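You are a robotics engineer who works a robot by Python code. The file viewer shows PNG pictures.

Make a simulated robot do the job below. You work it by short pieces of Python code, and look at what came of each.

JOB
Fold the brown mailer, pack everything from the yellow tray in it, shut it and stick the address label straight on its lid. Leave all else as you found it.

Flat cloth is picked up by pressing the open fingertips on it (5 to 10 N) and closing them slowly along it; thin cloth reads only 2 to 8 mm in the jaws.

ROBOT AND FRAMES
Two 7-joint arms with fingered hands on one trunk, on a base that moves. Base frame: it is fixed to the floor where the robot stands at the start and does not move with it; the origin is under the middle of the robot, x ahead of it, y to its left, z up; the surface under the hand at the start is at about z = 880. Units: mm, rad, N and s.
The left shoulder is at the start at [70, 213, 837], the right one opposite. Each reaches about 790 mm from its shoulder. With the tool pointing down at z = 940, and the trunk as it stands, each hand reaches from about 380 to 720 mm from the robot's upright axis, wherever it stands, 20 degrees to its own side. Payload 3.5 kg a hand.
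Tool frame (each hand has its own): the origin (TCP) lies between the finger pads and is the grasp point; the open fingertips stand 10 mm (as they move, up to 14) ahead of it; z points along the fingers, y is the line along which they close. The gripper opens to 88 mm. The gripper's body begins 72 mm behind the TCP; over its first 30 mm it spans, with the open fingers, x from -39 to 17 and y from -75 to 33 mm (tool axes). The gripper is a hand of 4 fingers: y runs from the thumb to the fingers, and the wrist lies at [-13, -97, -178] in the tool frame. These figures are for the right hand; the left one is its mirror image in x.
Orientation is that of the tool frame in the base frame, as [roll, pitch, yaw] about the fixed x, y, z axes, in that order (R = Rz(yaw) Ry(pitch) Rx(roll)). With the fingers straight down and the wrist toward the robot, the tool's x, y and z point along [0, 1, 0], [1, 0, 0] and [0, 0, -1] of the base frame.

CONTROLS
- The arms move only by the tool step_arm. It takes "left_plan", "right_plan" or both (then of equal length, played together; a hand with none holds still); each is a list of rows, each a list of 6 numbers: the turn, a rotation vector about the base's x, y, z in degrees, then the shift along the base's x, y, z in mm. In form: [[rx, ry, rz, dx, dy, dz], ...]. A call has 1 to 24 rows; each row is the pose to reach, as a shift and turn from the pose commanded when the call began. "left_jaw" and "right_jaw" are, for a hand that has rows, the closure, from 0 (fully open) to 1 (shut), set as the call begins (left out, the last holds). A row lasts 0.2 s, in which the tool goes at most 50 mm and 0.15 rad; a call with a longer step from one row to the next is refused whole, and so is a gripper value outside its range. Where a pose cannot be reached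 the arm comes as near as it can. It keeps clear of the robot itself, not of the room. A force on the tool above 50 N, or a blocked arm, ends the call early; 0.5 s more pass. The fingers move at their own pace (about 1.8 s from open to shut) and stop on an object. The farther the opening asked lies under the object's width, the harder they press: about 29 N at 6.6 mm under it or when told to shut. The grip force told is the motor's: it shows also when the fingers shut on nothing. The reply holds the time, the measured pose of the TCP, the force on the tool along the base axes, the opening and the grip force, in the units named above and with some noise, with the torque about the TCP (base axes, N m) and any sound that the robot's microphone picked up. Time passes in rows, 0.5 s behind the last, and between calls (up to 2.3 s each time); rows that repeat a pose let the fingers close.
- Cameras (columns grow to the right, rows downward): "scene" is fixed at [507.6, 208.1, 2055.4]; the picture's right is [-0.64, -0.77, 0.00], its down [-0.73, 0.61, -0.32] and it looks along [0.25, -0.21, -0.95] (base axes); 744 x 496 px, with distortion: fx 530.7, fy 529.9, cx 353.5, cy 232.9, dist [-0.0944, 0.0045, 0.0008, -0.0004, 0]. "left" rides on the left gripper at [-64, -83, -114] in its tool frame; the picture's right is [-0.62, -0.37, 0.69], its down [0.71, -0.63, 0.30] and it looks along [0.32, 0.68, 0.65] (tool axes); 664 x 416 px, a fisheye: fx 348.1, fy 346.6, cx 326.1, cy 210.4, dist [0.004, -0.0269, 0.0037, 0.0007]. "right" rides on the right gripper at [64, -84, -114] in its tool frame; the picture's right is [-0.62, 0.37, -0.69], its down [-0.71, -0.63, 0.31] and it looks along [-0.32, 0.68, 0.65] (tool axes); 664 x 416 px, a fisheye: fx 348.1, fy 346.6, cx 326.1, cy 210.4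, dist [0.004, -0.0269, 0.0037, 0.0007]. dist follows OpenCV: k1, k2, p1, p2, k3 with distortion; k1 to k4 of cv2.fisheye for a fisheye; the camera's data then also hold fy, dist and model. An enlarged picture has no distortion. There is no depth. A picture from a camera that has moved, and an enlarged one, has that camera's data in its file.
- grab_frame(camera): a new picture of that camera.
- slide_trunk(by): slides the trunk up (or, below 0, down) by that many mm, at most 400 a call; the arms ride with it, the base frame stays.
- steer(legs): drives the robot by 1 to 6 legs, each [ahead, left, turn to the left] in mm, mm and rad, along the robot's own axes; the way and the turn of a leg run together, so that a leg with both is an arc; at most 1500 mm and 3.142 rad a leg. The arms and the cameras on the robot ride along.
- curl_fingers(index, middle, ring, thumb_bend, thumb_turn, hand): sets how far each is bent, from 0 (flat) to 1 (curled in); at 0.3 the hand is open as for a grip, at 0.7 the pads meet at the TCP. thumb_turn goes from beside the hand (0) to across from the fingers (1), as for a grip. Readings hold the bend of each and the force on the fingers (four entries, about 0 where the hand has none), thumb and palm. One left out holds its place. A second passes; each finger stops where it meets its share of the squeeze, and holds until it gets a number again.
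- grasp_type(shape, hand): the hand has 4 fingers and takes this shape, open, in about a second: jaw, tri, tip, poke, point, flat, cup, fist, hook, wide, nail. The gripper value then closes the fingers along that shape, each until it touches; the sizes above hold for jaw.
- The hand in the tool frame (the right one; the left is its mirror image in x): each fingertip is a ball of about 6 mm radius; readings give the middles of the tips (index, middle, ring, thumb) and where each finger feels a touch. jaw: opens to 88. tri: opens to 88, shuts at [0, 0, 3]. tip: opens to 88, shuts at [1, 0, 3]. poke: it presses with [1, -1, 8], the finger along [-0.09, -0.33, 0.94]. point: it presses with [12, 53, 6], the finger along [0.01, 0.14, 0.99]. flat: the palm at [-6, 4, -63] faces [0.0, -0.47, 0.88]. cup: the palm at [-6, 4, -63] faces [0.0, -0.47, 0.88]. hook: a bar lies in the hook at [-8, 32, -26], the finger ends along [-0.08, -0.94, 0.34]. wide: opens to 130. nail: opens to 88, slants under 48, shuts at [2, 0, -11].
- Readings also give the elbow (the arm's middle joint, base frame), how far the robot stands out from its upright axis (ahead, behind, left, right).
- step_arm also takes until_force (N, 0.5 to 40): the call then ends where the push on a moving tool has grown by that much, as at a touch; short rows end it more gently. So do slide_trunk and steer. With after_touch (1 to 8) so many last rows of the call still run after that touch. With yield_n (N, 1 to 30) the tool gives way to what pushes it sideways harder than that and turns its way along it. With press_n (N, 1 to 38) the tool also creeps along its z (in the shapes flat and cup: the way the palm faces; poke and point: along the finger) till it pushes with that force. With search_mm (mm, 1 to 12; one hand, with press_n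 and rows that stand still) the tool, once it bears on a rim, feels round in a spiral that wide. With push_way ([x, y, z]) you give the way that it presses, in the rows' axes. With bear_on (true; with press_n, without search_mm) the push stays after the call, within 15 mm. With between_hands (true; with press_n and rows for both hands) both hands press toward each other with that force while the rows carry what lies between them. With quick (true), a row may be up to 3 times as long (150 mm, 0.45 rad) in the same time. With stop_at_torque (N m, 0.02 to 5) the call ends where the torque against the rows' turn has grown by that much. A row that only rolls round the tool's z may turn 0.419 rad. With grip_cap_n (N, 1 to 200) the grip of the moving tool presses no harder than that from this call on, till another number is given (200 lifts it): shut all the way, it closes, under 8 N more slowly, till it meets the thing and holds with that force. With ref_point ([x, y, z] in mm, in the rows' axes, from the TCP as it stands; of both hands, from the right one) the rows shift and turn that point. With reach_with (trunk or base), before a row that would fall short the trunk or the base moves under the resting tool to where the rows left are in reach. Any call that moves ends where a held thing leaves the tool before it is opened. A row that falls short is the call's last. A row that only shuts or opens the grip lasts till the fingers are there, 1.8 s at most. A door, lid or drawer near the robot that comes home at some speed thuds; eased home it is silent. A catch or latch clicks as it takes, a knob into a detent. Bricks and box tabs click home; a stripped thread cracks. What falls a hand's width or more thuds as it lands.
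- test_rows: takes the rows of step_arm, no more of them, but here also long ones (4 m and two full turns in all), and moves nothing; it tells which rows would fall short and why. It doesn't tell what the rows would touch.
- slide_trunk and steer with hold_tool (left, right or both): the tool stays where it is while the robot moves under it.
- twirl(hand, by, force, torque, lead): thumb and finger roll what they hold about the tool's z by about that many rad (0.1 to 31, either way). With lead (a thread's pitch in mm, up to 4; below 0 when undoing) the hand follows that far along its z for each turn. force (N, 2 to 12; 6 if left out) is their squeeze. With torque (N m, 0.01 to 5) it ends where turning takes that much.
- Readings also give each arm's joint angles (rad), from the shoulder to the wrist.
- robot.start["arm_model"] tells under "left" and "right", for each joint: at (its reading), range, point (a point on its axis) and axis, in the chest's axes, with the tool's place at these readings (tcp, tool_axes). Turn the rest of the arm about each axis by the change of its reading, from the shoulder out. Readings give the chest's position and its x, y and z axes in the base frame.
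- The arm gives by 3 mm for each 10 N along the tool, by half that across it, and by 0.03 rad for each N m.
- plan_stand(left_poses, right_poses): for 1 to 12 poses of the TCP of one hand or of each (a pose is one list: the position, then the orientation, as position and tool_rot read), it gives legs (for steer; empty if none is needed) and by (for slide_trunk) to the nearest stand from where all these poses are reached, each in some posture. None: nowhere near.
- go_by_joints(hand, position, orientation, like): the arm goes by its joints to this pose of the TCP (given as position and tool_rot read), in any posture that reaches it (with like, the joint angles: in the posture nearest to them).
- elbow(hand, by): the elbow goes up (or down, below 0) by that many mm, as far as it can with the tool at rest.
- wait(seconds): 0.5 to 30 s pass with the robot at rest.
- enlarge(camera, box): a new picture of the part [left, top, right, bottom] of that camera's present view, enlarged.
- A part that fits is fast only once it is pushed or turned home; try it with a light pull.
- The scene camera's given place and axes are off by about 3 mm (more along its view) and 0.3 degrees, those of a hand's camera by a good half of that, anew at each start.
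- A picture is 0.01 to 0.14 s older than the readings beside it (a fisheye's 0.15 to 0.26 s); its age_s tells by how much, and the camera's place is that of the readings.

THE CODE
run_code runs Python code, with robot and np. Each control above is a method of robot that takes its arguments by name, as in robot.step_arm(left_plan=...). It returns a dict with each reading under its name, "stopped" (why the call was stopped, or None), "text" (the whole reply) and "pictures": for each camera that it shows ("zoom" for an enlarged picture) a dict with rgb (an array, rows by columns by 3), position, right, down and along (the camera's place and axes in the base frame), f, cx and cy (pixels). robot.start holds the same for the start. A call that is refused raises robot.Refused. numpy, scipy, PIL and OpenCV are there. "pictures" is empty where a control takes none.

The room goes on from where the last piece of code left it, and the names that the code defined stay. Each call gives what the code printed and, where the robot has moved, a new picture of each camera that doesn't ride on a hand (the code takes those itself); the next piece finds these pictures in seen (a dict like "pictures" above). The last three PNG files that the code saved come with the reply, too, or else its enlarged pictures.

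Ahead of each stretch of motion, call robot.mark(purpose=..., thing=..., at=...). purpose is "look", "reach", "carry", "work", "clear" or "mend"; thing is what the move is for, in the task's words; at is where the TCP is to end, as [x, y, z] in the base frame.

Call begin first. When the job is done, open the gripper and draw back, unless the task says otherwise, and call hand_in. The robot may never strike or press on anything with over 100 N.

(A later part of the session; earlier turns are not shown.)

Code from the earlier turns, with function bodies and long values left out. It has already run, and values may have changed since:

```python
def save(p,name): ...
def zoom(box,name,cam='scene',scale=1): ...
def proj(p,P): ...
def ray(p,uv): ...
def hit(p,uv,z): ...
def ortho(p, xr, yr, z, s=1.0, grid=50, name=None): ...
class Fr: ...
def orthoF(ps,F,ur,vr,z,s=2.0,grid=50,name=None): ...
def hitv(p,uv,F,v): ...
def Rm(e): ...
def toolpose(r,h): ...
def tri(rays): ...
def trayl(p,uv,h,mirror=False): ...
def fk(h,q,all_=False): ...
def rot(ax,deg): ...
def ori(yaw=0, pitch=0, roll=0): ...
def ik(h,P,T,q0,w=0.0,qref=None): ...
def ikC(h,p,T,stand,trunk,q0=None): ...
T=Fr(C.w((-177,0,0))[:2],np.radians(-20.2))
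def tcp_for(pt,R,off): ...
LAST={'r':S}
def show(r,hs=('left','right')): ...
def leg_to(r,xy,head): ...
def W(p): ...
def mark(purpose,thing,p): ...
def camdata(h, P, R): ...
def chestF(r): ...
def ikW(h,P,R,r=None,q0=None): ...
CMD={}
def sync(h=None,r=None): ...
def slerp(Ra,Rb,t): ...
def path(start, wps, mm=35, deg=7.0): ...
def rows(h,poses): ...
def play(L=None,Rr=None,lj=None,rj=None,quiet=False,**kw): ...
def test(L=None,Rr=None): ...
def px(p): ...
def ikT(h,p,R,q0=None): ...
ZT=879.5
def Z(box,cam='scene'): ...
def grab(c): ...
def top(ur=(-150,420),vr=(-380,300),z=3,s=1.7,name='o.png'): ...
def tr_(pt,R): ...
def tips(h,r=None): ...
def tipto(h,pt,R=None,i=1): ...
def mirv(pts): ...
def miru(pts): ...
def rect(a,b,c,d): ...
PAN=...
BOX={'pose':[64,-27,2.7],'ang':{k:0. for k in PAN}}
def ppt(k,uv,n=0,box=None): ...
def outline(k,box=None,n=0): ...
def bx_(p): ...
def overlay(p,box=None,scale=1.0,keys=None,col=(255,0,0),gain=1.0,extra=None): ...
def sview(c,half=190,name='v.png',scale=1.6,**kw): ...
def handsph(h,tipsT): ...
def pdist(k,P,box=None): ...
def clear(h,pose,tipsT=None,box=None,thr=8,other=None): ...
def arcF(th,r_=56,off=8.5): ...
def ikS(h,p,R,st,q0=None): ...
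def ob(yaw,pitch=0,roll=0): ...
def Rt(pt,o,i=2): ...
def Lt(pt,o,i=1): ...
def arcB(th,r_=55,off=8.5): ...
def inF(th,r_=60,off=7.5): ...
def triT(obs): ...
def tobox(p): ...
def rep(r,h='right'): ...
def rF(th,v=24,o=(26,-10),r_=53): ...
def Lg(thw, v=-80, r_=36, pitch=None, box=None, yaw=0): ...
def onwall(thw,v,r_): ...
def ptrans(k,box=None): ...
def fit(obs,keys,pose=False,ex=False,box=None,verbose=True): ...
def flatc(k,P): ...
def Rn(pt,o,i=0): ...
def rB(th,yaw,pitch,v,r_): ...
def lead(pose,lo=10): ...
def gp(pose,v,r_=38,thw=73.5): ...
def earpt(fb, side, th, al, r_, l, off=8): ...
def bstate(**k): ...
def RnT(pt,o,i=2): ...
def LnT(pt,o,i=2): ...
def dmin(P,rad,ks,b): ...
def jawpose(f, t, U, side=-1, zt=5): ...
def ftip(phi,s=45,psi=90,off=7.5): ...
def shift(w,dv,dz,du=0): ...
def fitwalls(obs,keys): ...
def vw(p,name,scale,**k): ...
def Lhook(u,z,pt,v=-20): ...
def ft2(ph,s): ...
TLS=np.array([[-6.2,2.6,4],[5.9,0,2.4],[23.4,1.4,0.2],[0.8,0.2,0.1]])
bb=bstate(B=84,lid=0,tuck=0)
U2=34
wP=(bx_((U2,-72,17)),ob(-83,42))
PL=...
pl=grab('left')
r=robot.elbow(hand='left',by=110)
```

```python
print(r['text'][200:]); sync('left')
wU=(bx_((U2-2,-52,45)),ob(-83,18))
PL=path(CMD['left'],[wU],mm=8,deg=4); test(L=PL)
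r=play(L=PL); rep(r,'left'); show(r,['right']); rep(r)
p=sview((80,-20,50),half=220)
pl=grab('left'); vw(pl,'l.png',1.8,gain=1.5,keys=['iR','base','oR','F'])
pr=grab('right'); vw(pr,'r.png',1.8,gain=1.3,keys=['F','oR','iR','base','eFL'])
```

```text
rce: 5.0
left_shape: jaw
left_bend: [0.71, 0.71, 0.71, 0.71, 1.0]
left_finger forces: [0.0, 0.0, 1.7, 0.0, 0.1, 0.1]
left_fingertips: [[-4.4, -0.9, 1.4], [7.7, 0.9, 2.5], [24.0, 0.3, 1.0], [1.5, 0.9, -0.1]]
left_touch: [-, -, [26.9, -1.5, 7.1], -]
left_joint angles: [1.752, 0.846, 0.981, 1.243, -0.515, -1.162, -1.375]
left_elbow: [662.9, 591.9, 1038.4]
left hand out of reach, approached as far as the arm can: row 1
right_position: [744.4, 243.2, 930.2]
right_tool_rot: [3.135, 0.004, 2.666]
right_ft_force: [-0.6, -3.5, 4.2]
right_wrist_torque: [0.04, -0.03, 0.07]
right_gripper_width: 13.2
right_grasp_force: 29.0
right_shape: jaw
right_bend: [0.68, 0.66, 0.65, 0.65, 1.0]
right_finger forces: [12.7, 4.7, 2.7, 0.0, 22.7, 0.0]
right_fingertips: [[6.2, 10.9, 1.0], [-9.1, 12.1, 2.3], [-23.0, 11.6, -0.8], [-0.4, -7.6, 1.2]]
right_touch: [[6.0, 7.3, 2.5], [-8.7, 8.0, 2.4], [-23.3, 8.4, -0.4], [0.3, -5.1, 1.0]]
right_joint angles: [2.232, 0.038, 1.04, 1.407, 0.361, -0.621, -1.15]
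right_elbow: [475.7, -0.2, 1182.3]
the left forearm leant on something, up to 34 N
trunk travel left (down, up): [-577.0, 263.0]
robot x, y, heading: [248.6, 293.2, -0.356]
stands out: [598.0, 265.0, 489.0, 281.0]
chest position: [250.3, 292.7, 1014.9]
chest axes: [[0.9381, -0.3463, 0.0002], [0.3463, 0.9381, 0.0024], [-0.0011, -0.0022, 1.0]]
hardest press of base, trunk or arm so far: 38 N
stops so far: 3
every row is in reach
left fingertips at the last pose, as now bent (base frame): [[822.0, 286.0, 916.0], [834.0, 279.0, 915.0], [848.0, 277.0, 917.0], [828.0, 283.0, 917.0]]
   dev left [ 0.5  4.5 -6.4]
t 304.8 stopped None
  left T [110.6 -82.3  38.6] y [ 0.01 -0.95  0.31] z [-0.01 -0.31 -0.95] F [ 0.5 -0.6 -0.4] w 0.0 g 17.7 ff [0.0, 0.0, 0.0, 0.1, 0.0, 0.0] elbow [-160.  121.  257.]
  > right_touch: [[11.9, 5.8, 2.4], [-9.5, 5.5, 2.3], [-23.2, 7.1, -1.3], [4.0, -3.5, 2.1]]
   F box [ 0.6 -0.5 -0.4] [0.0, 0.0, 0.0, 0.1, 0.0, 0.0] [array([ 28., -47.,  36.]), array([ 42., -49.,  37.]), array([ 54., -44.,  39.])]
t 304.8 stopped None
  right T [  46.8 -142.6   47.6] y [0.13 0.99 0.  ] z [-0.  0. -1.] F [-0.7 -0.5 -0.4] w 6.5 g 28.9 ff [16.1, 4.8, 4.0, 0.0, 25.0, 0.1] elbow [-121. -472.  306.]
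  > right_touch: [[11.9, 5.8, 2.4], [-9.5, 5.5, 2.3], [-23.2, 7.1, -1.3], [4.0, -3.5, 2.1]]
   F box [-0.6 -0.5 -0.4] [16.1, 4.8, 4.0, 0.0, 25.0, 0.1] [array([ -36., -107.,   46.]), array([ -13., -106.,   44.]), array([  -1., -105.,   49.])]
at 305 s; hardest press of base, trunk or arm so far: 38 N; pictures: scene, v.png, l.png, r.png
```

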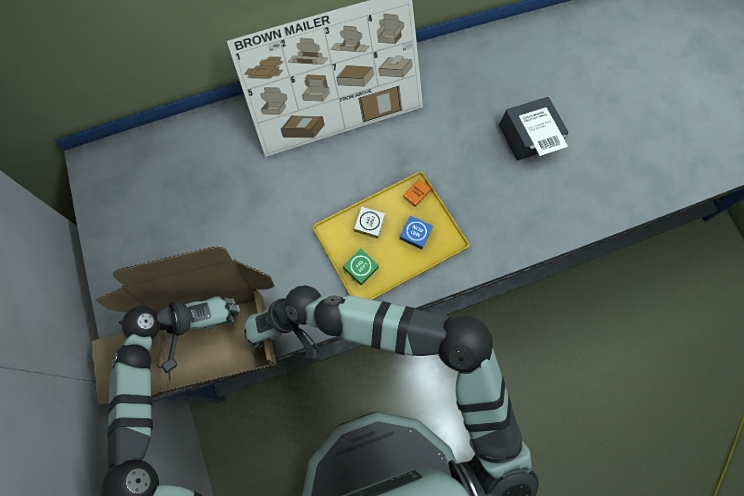

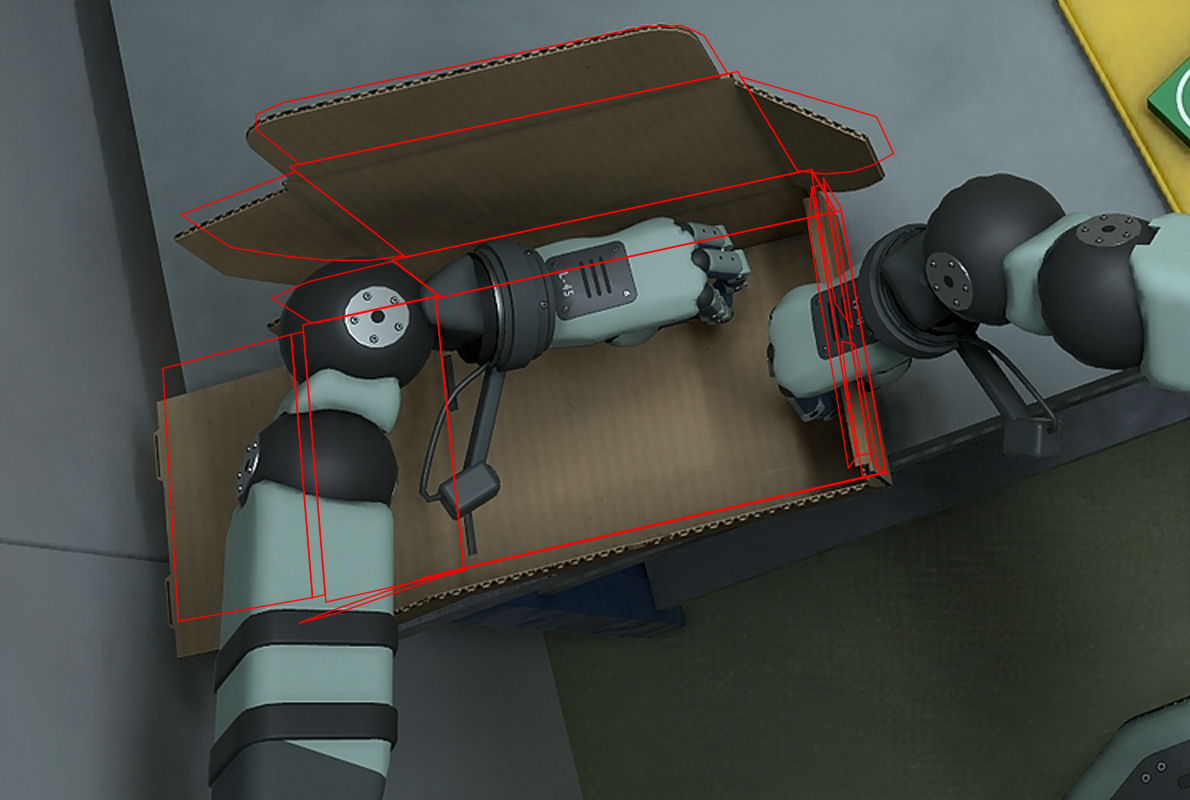

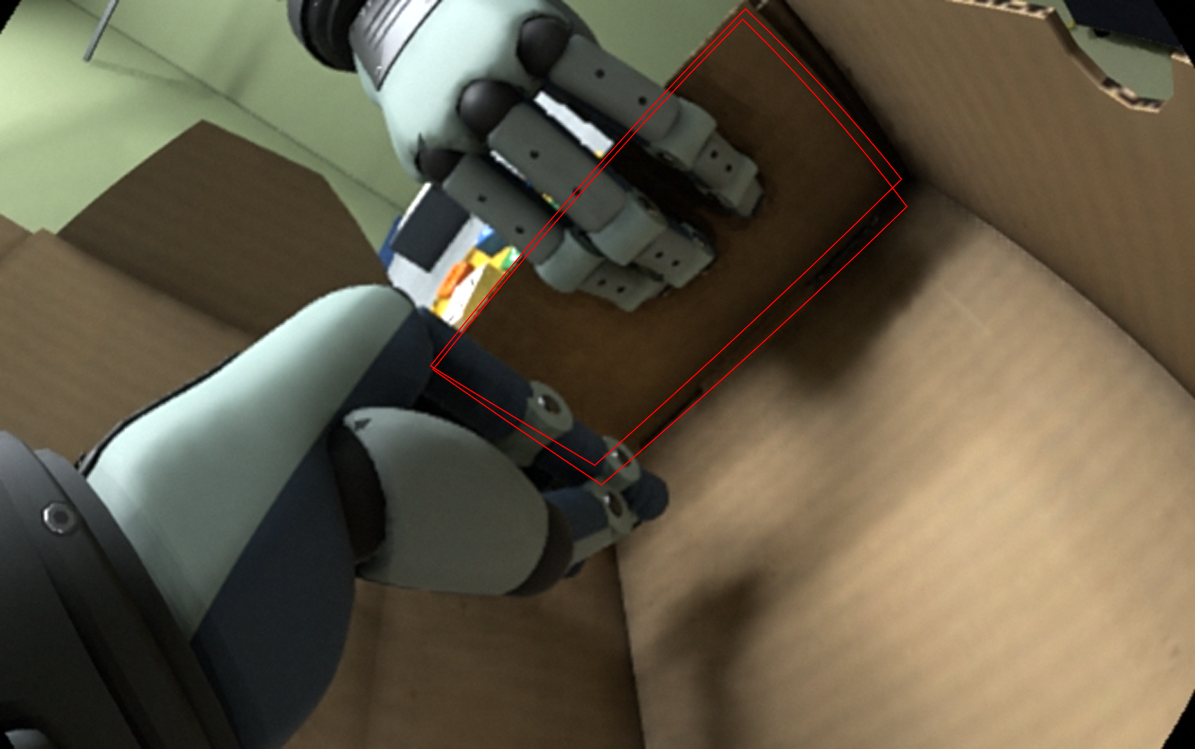

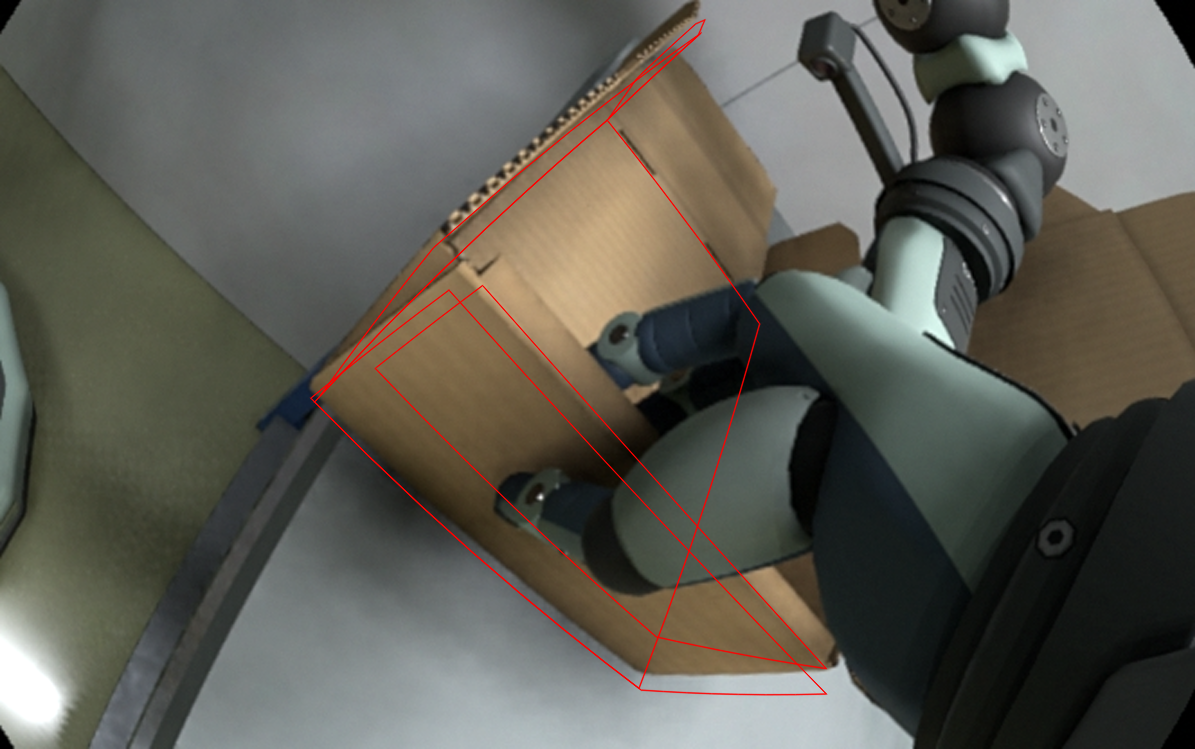

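```python
print([k for k in r.keys()]); print([l for l in r['text'].split('\n') if not l.startswith(('left_','right_'))])
z1=Z([410,70,530,190],'left'); vw(z1,'l.png',1.4,gain=2.6,keys=[])
z2=Z([320,170,430,280],'left'); vw(z2,'l2.png',1.4,gain=2.6,keys=[])
z3=Z([215,100,315,200],'right'); vw(z3,'r.png',1.3,gain=1.3,keys=[])
```

```text
['stopped', 'text', 'clock', 'left_position', 'left_tool_rot', 'left_ft_force', 'left_wrist_torque', 'left_gripper_width', 'left_grasp_force', 'left_shape', 'left_bend', 'left_finger forces', 'left_fingertips', 'left_joint angles', 'left_elbow', 'right_position', 'right_tool_rot', 'right_ft_force', 'right_wrist_torque', 'right_gripper_width', 'right_grasp_force', 'right_shape', 'right_bend', 'right_finger forces', 'right_fingertips', 'right_touch', 'right_joint angles', 'right_elbow', "left joints allow a turn about the tool's z of", 'the left forearm leant on something, up to 27 N', 'trunk travel left (down, up)', 'robot x, y, heading', 'stands out', 'chest position', 'chest axes', 'hardest press of base, trunk or arm so far', 'stops so far', 'pictures']
['clock: 304.8', "left joints allow a turn about the tool's z of: [1.047, -2.967]", 'the left forearm leant on something, up to 27 N', 'trunk travel left (down, up): [-577.0, 263.0]', 'robot x, y, heading: [248.7, 293.3, -0.354]', 'stands out: [600.0, 265.0, 465.0, 278.0]', 'chest position: [253.8, 294.2, 1012.5]', 'chest axes: [[0.9383, -0.3458, -0.0036], [0.3458, 0.9383, -0.0012], [0.0038, -0.0001, 1.0]]', 'hardest press of base, trunk or arm so far: 38 N', 'stops so far: 3']
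at 305 s; hardest press of base, trunk or arm so far: 38 N; pictures: l.png, l2.png, r.png
```

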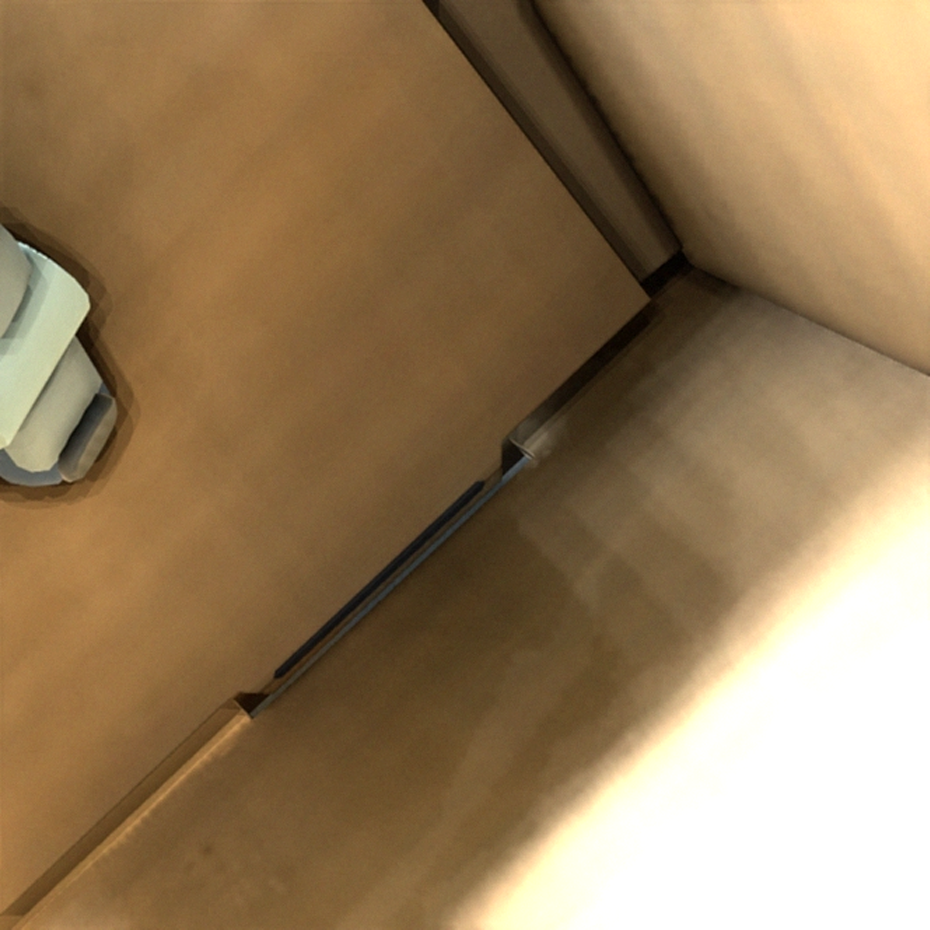

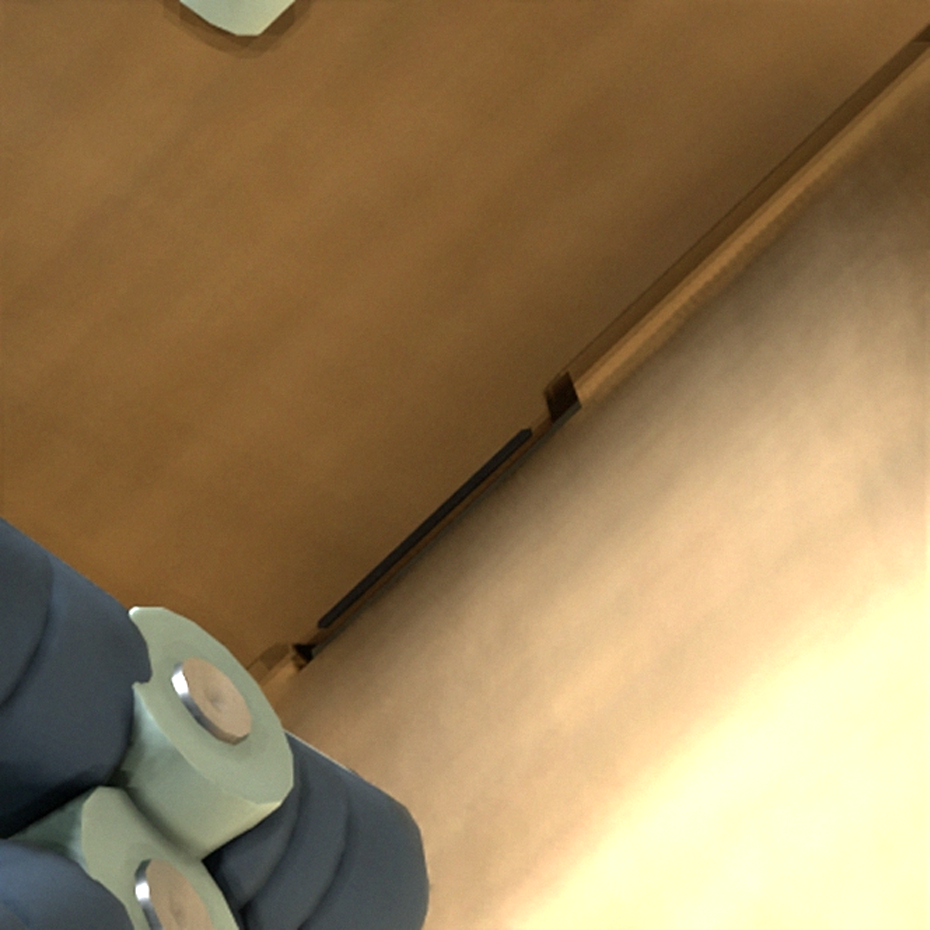

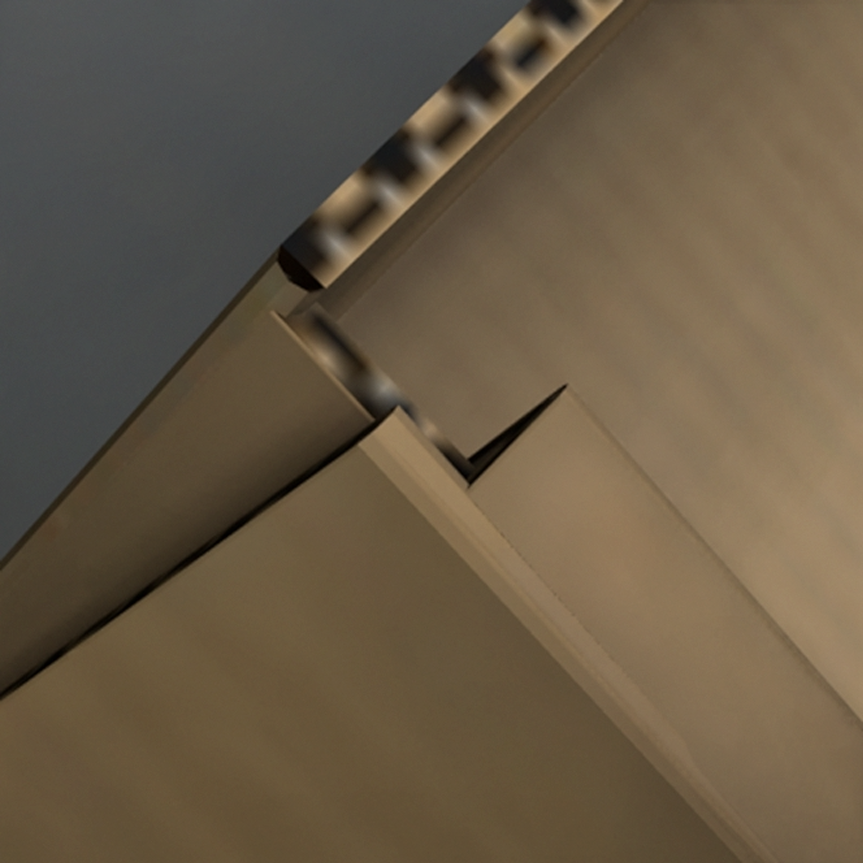

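```python
obs=[(p,'iL',(70.5,274.5),np.array((158,402))/1.6),(p,'iL',(-70.5,274.5),np.array((179,657))/1.6),(p,'oR',(-78,-118.5),np.array((890,482))/1.6),(p,'F',(-151.5,-115.5),np.array((868,483))/1.6),(p,'dL',(271,173),np.array((176,238))/1.6),(p,'lid',(300.5,108),np.array((283,183))/1.6),(p,'lid',(300.5,-108),np.array((731,76))/1.6),(p,'lid',(151.5,-108),np.array((799,173))/1.6),
(pr,'oR',(-78,-118.5),np.array((314,388))/1.8),(pr,'oR',(78,-118.5),np.array((645,674))/1.8),(pr,'oR',(-78,-194.5),np.array((462,260))/1.8),(pr,'F',(-151.5,-115.5),np.array((446,233))/1.8),(pl,'F',(-151.5,-11),np.array((1047,12))/1.8)]
fit(obs,['F','B','lid','oR'],pose=True); BOX['ang'].update(iR=90)
def armclear(h,w,box=None,thr=10,q0=None):
    q,e,pts=ikT(h,w[0],w[1],q0); wr=w[0]+w[1]@np.array([-13 if h=='right' else 13,-97,-178.]); el=pts[3]
    P=np.linspace(wr,el,8); o={}
    for k in PAN:
        d=(pdist(k,P,box)-46).min()
        if d<thr: o[k]=int(d)
    o['el']=el.round(0).tolist(); o['err']=round(float(e),1); return o
print(armclear('left',CMD['left']),armclear('left',wP))
p=sview((80,-20,50),half=220); vw(pl,'l.png',1.8,gain=1.5,keys=['iR','base','oR','F'])
```

```text
{'F': 83.5, 'B': 80.5, 'lid': 3.9, 'oR': 94.7} [ 76.6 -29.   -5.1] dz,pitch,roll(right up) [0 0 0] res mm [-0.1 -0.8  2.1 -1.9 -0.2 -0.7 -0.5  0.1 -1.9 -0.3 -1.3  1.2 -1.8 -0.5 -5.2  0.3 -5.   0.6 -3.   0.4 -1.8 -1.5 -5.8  0.8 -1.5  0.5]
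{'el': [-155.0, 118.0, 254.0], 'err': 0.0} {'F': -5, 'B': 5, 'eFL': -5, 'eBL': 6, 'lid': 6, 'dL': 5, 'el': [-149.0, 149.0, 154.0], 'err': 0.0}
at 305 s; hardest press of base, trunk or arm so far: 38 N; pictures: v.png, l.png
```

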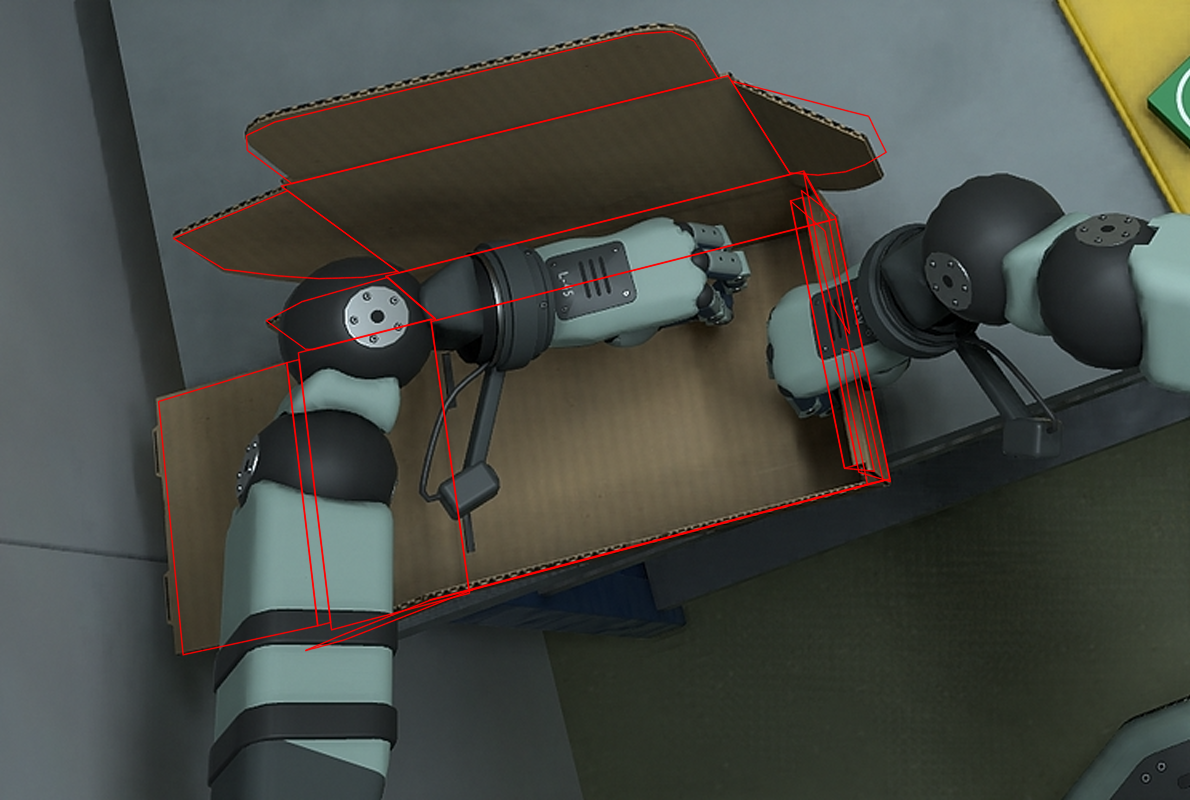

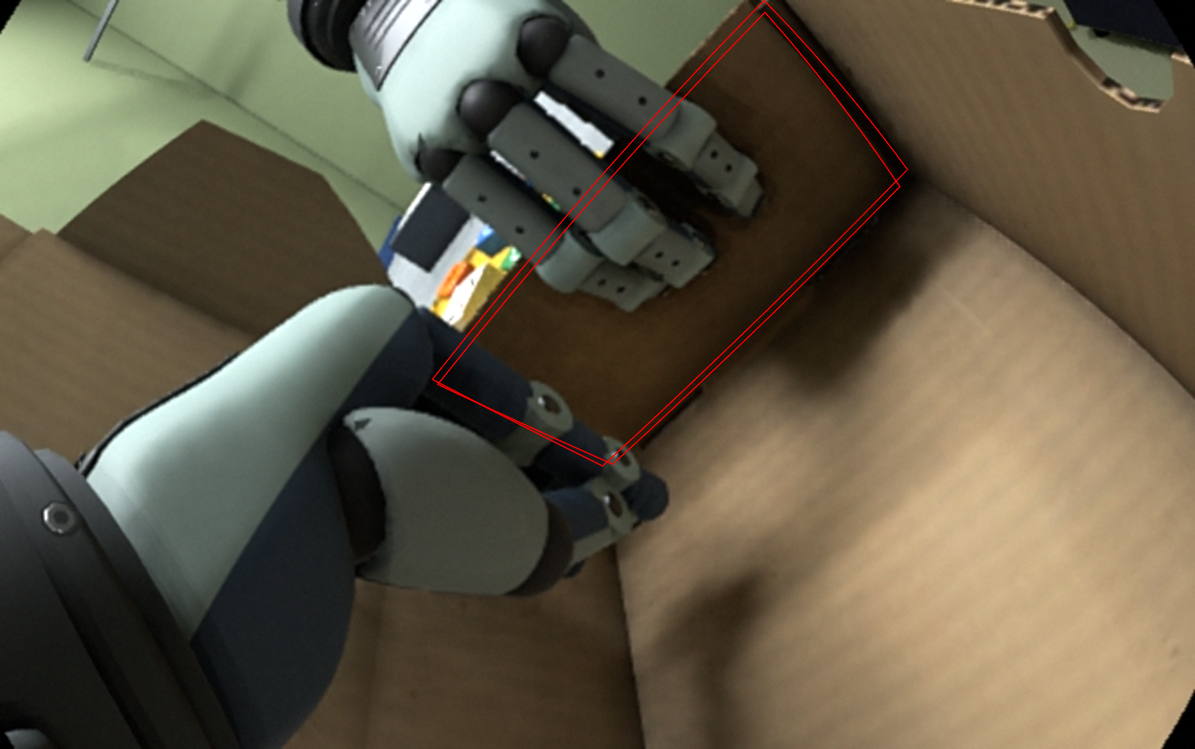

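```python
import re
def show(r,hs=('left','right')):
    LAST['r']=r
    print('t',r['clock'],'stopped',r['stopped'])
    for h in hs:
        if h+'_position' not in r: continue
        P,R=toolpose(r,h); Rt_=T.R.T@R
        print(' ',h,'T',(T.l(P)-[0,0,ZT]).round(1),'y',Rt_[:,1].round(2),'z',Rt_[:,2].round(2),'F',(np.array(r[h+'_ft_force'])@T.R).round(1),'w',r[h+'_gripper_width'],'g',r[h+'_grasp_force'],'ff',r[h+'_finger forces'],'elbow',(T.l(r[h+'_elbow'])-[0,0,ZT]).round(0))
    for ln in r['text'].split('\n'):
        if '_touch' in ln: print('  >',ln)
    notes(r)
def notes(r):
    for ln in r['text'].split('\n'):
        if not ln.startswith(('left_','right_','clock','trunk travel','robot x','stands out','chest ','hardest','stops so','left joints allow','right joints allow')) and ln.strip(): print('  !!',ln)
_step=robot.step_arm
def play(L=None,Rr=None,lj=None,rj=None,quiet=False,**kw):
    n=max(len(L or []),len(Rr or []))
    if L: L=L+[L[-1]]*(n-len(L))
    if Rr: Rr=Rr+[Rr[-1]]*(n-len(Rr))
    nch=int(np.ceil(n/24)); sz=int(np.ceil(n/nch))
    for i in range(0,n,sz):
        a=dict(kw)
        if L:
            a['left_plan']=rows('left',L[i:i+sz])
            if lj is not None and i==0: a['left_jaw']=lj
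        if Rr:
            a['right_plan']=rows('right',Rr[i:i+sz])
            if rj is not None and i==0: a['right_jaw']=rj
        r=robot.step_arm(**a); LAST['r']=r
        for h,pp in (('left',L),('right',Rr)):
            if pp:
                if r['stopped'] or 'press_n' in kw or 'yield_n' in kw: sync(h,r)
                else:
                    CMD[h]=(np.array(pp[i:i+sz][-1][0],float),pp[i:i+sz][-1][1])
                    e=T.l(r[h+'_position'])-[0,0,ZT]-CMD[h][0]
                    if np.linalg.norm(e)>2.5: print('   dev',h,e.round(1))
        if r['stopped']: break
        if i+sz<n or quiet: notes(r)
    if not quiet or r['stopped']: show(r,[h for h,pp in (('left',L),('right',Rr)) if pp])
    return r
sync()
mark('work','right side wall of the mailer (press the tabs home)',CMD['right'][0])
r=play(Rr=[CMD['right']]*8,rj=1.0,grip_cap_n=15,press_n=20,push_way=[0,0,-1]); rep(r)
z1=Z([410,70,530,190],'left'); vw(z1,'l.png',1.4,gain=2.6,keys=[])
p=sview((80,-20,50),half=220)
```

```text
t 307.1 stopped None
  right T [  47.2 -142.1   37.9] y [0.12 0.99 0.01] z [ 0.01  0.01 -1.  ] F [-2.5 -3.8 14.9] w 10.2 g 14.9 ff [8.0, 1.8, 1.2, 0.0, 14.3, 0.0] elbow [-120. -470.  298.]
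  > right_touch: [[4.5, 6.8, 1.5], [-8.6, 6.9, 2.2], [-22.2, 6.1, -1.7], [-0.4, -2.7, 1.4]]
   F box [-2.2 -4.  14.9] [8.0, 1.8, 1.2, 0.0, 14.3, 0.0] [array([ -23., -105.,   37.]), array([ -10., -104.,   36.]), array([   3., -106.,   39.])]
at 307 s; hardest press of base, trunk or arm so far: 38 N; pictures: scene, l.png, v.png
```

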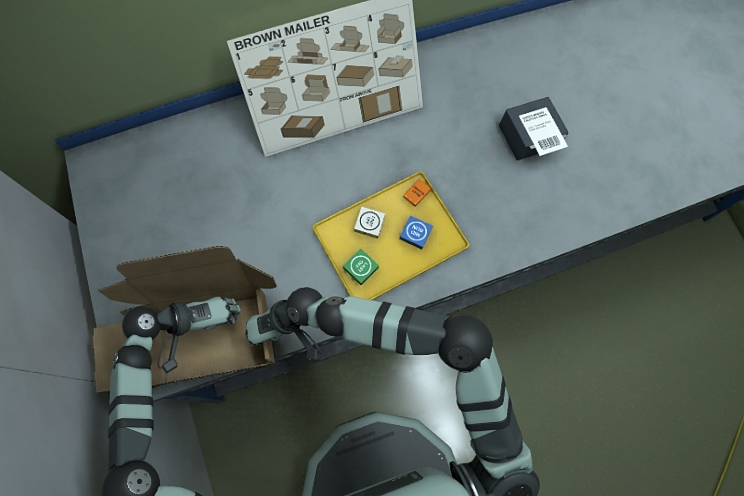

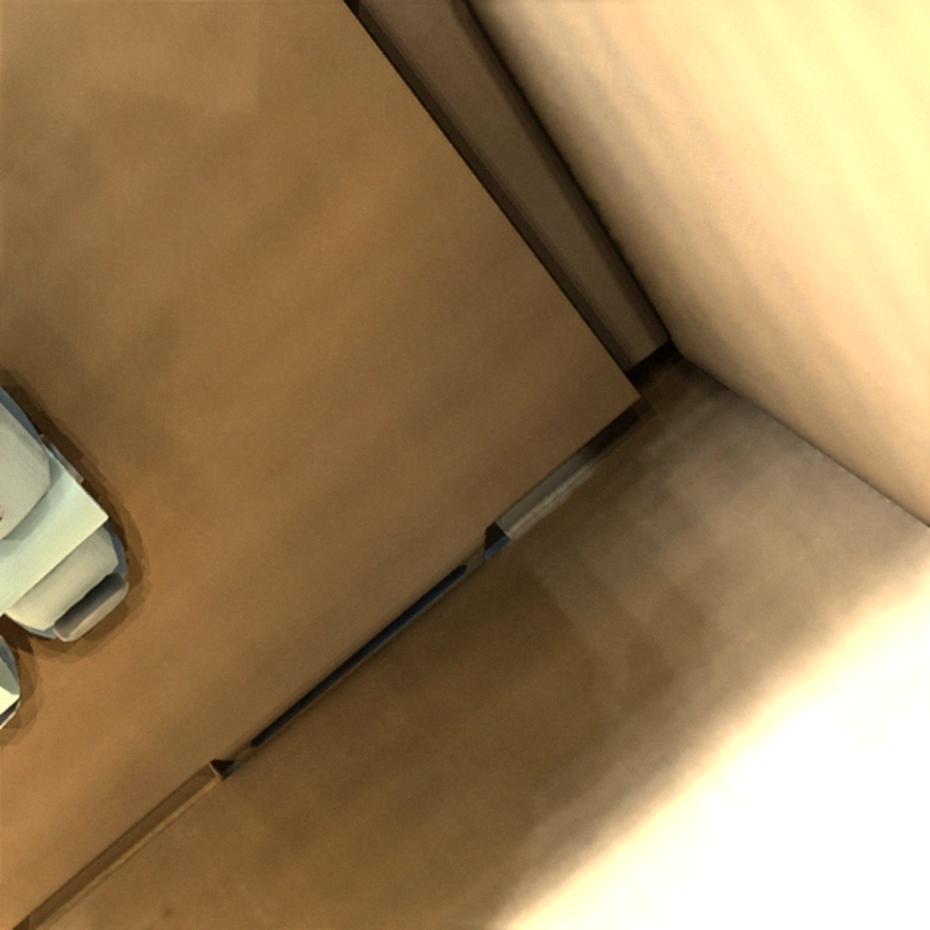

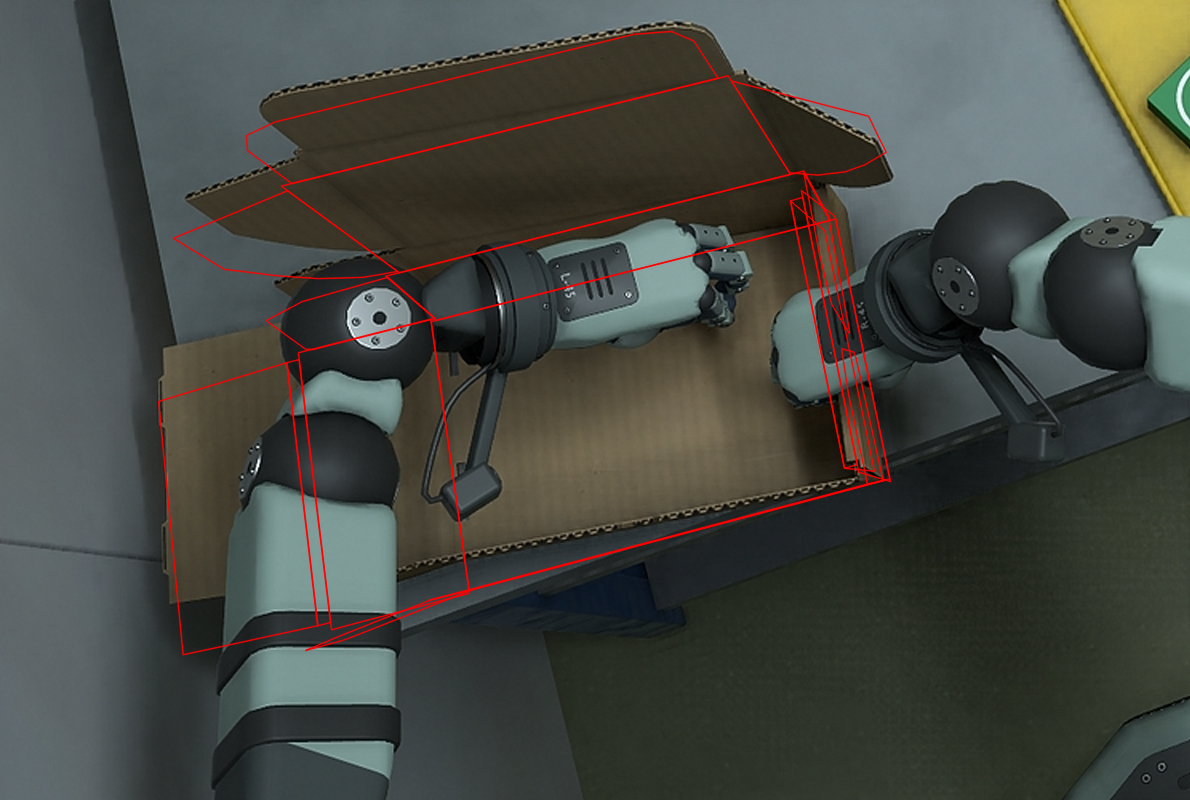

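```python
z2=Z([345,185,425,265],'left'); vw(z2,'l2.png',1.4,gain=2.8,keys=[])
z1=Z([425,125,495,195],'left'); vw(z1,'l.png',1.4,gain=3,keys=[])
z3=Z([370,0,470,100],'left'); vw(z3,'r.png',1.3,gain=2,keys=[])
```

```text
at 307 s; hardest press of base, trunk or arm so far: 38 N; pictures: l2.png, l.png, r.png
```

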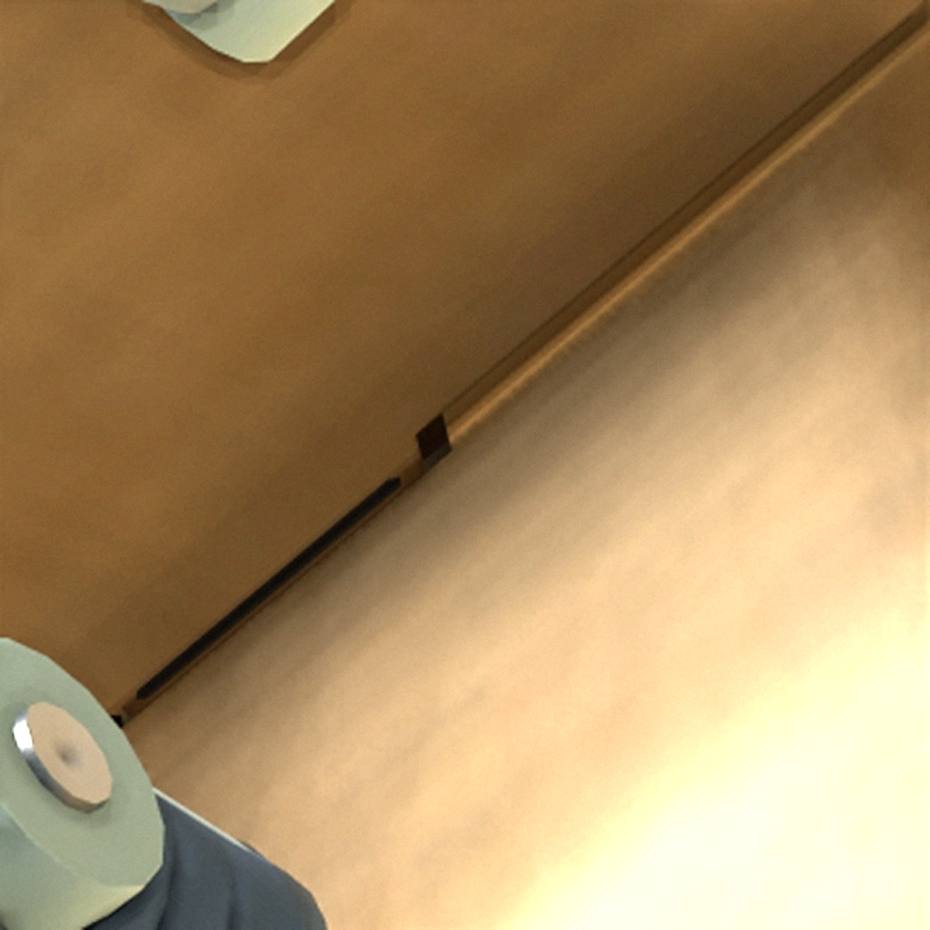

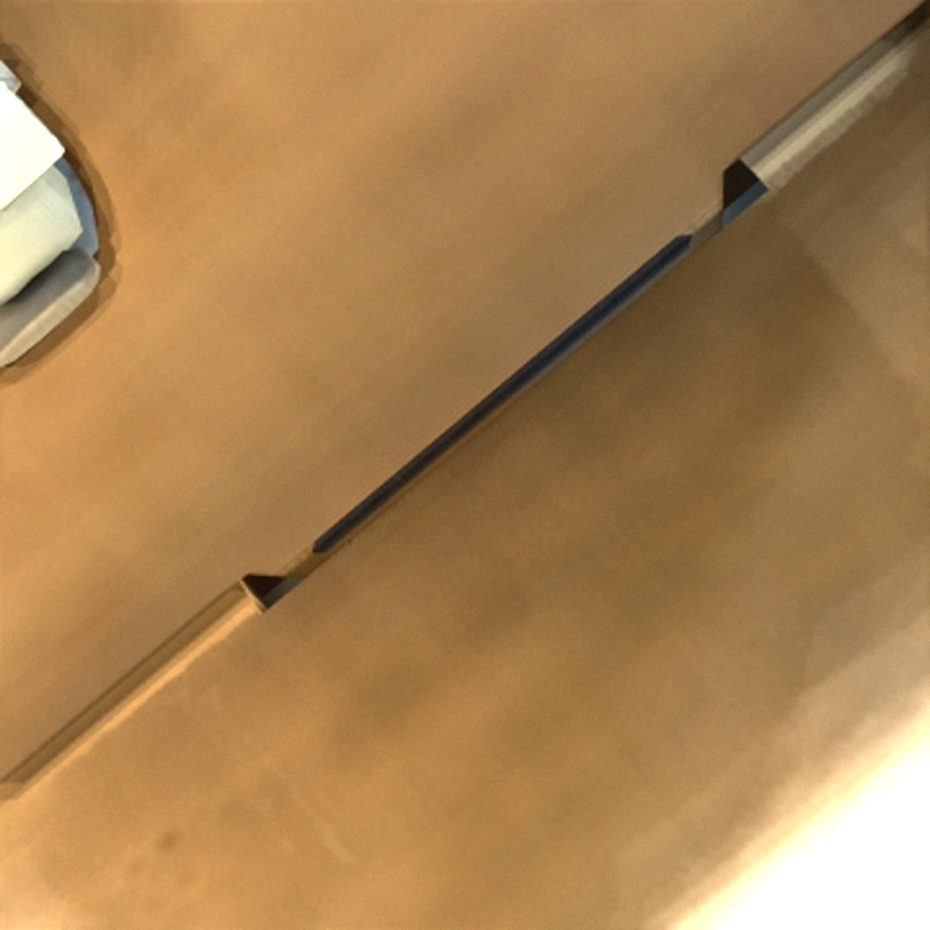

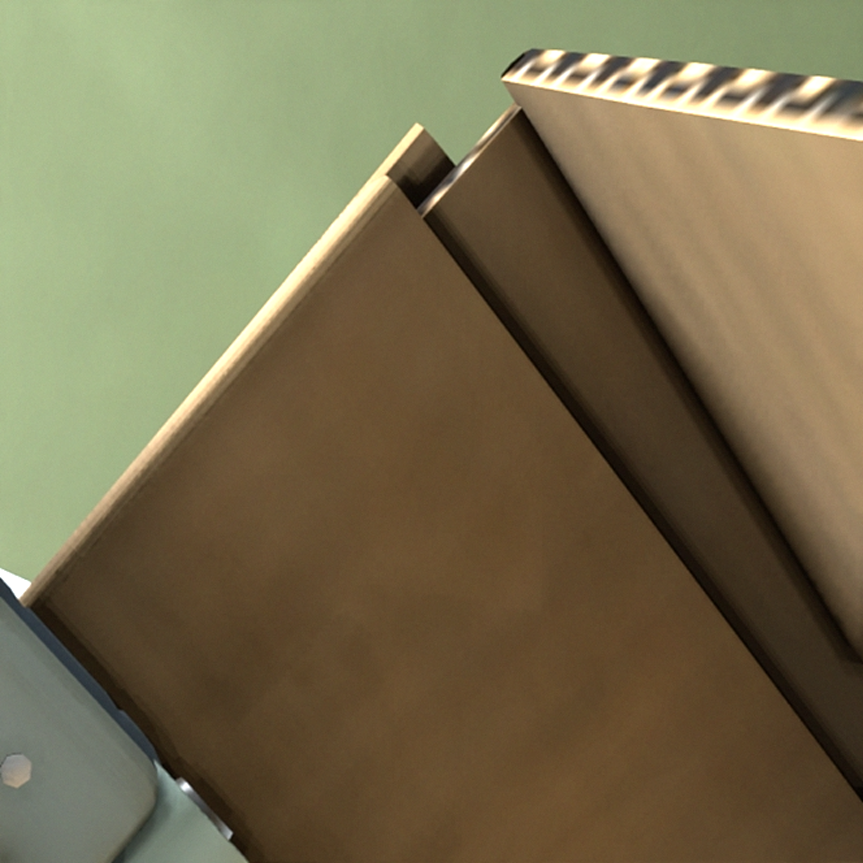

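```python
zref=Z([425,125,495,195],'left')
mark('work','right side wall of the mailer (check the lock)',CMD['right'][0])
r=play(Rr=[CMD['right']]*5,rj=1.0,grip_cap_n=1.5); rep(r); print(r['right_fingertips'])
z1=Z([425,125,495,195],'left'); vw(z1,'l.png',1.2,gain=3,keys=[])
pl=grab('left'); vw(pl,'l2.png',1.8,gain=1.6,keys=[])
```

```text
dev right [ 0.6 -1.2 -8.1]
t 308.4 stopped None
  right T [  47.8 -143.3   29.8] y [0.13 0.99 0.  ] z [ 0.  0. -1.] F [0.6 0.2 0.3] w 9.9 g 1.7 ff [1.1, 0.4, 0.1, 0.0, 0.8, 0.0] elbow [-115. -469.  297.]
  > right_touch: [[4.6, 6.4, 3.0], -, -, [-0.3, -2.6, 2.4]]
   F box [0.5 0.3 0.3] [1.1, 0.4, 0.1, 0.0, 0.8, 0.0] [array([ -22., -104.,   27.]), array([  -9., -106.,   27.]), array([   6., -104.,   29.])]
[[4.0, 11.8, 3.0], [-9.5, 11.2, 2.8], [-23.6, 13.2, 0.6], [0.3, -9.2, 1.8]]
at 308 s; hardest press of base, trunk or arm so far: 38 N; pictures: scene, l.png, l2.png
```

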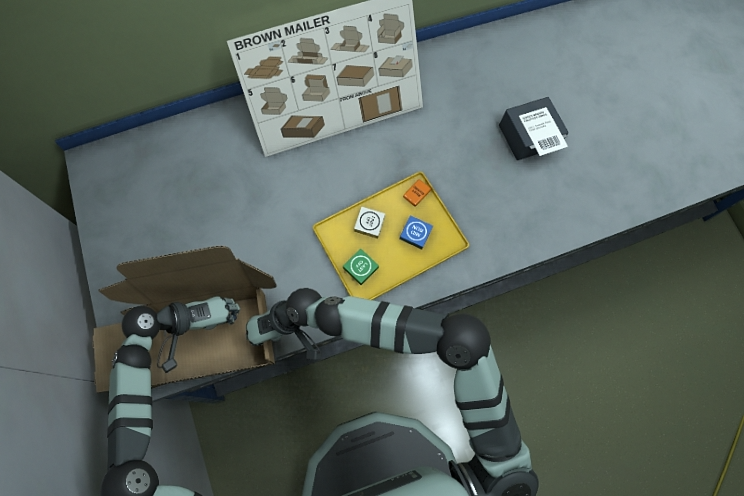

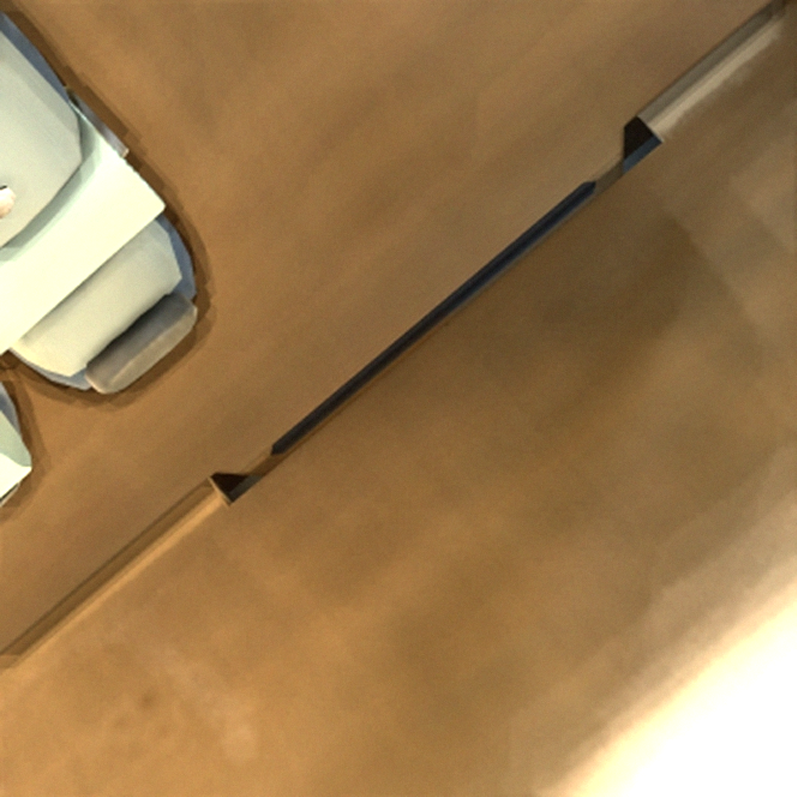

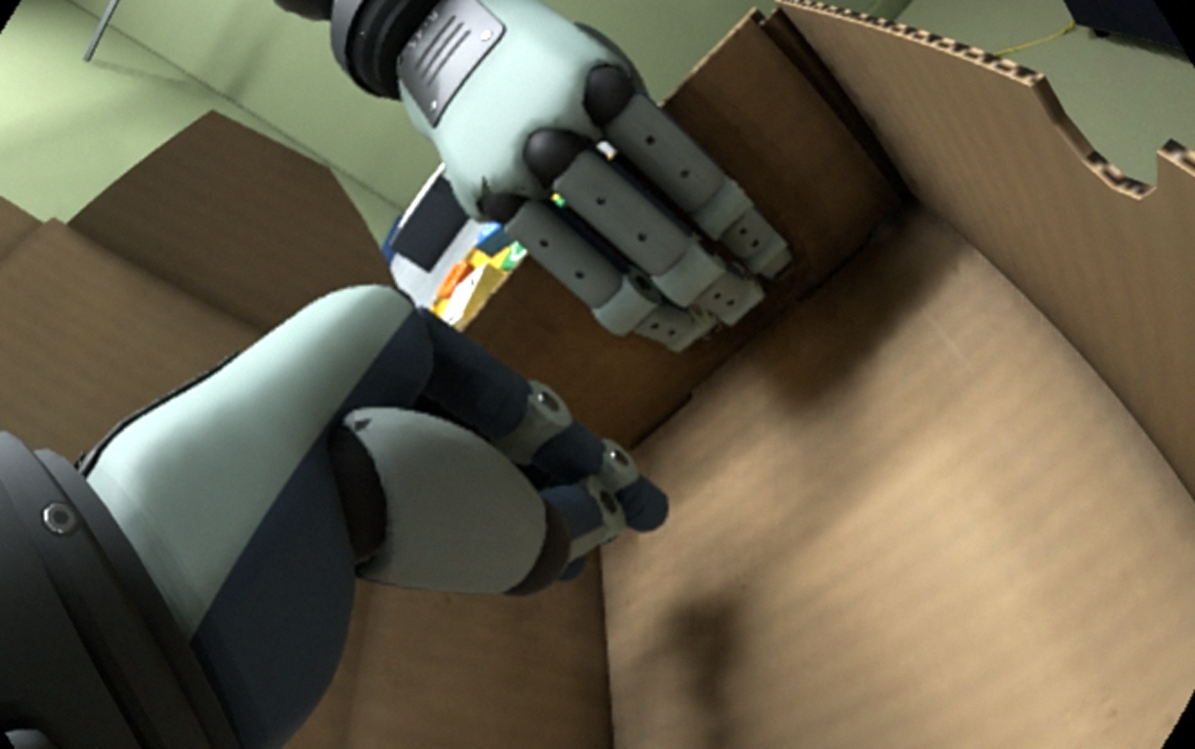

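```python
p=sview((80,-20,50),half=220)
sync()
PL=path(CMD['left'],[(CMD['left'][0]+[-5,5,75],ori(-88,12),26),(np.array([20,-10,135.]),ori(-75,5)),(np.array([-75,70,110.]),ori(-63,5))],mm=40)
print([armclear('left',w) for w in PL[::3]]); test(L=PL)
mark('clear','mailer',PL[-1][0])
r=play(PL,[CMD['right']],rj=1.0,grip_cap_n=26)
p=sview((80,-20,50),half=220,keys=[])
pr=grab('right'); vw(pr,'r.png',1.8,gain=1.3,keys=[])
```

```text
[{'el': [-161.0, 116.0, 266.0], 'err': 0.0}, {'el': [-211.0, 120.0, 318.0], 'err': 0.0}, {'el': [-301.0, 182.0, 301.0], 'err': 0.0}, {'el': [-287.0, 39.0, 404.0], 'err': 0.0}]
every row is in reach
left fingertips at the last pose, as now bent (base frame): [[699.0, 495.0, 989.0], [713.0, 486.0, 986.0], [726.0, 493.0, 991.0], [705.0, 485.0, 991.0]]
t 312.0 stopped None
  left T [-74.   68.6 109.6] y [ 0.45 -0.89  0.09] z [ 0.04 -0.08 -1.  ] F [0.3 0.4 0.5] w 0.0 g 26.4 ff [0.0, 0.0, 0.0, 0.0, 0.0, 0.0] elbow [-298.   43.  406.]
  right T [  46.6 -143.    29. ] y [0.12 0.99 0.  ] z [-0.  0. -1.] F [-0.1  0.5 -0.7] w 7.9 g 25.9 ff [13.7, 6.0, 2.7, 0.0, 22.2, 0.0] elbow [-118. -469.  297.]
  > right_touch: [[5.1, 6.9, 2.4], [-9.1, 7.1, 1.7], [-23.0, 6.2, 0.8], [-0.2, -2.6, 1.3]]
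at 312 s; hardest press of base, trunk or arm so far: 38 N; pictures: scene, v.png, r.png
```

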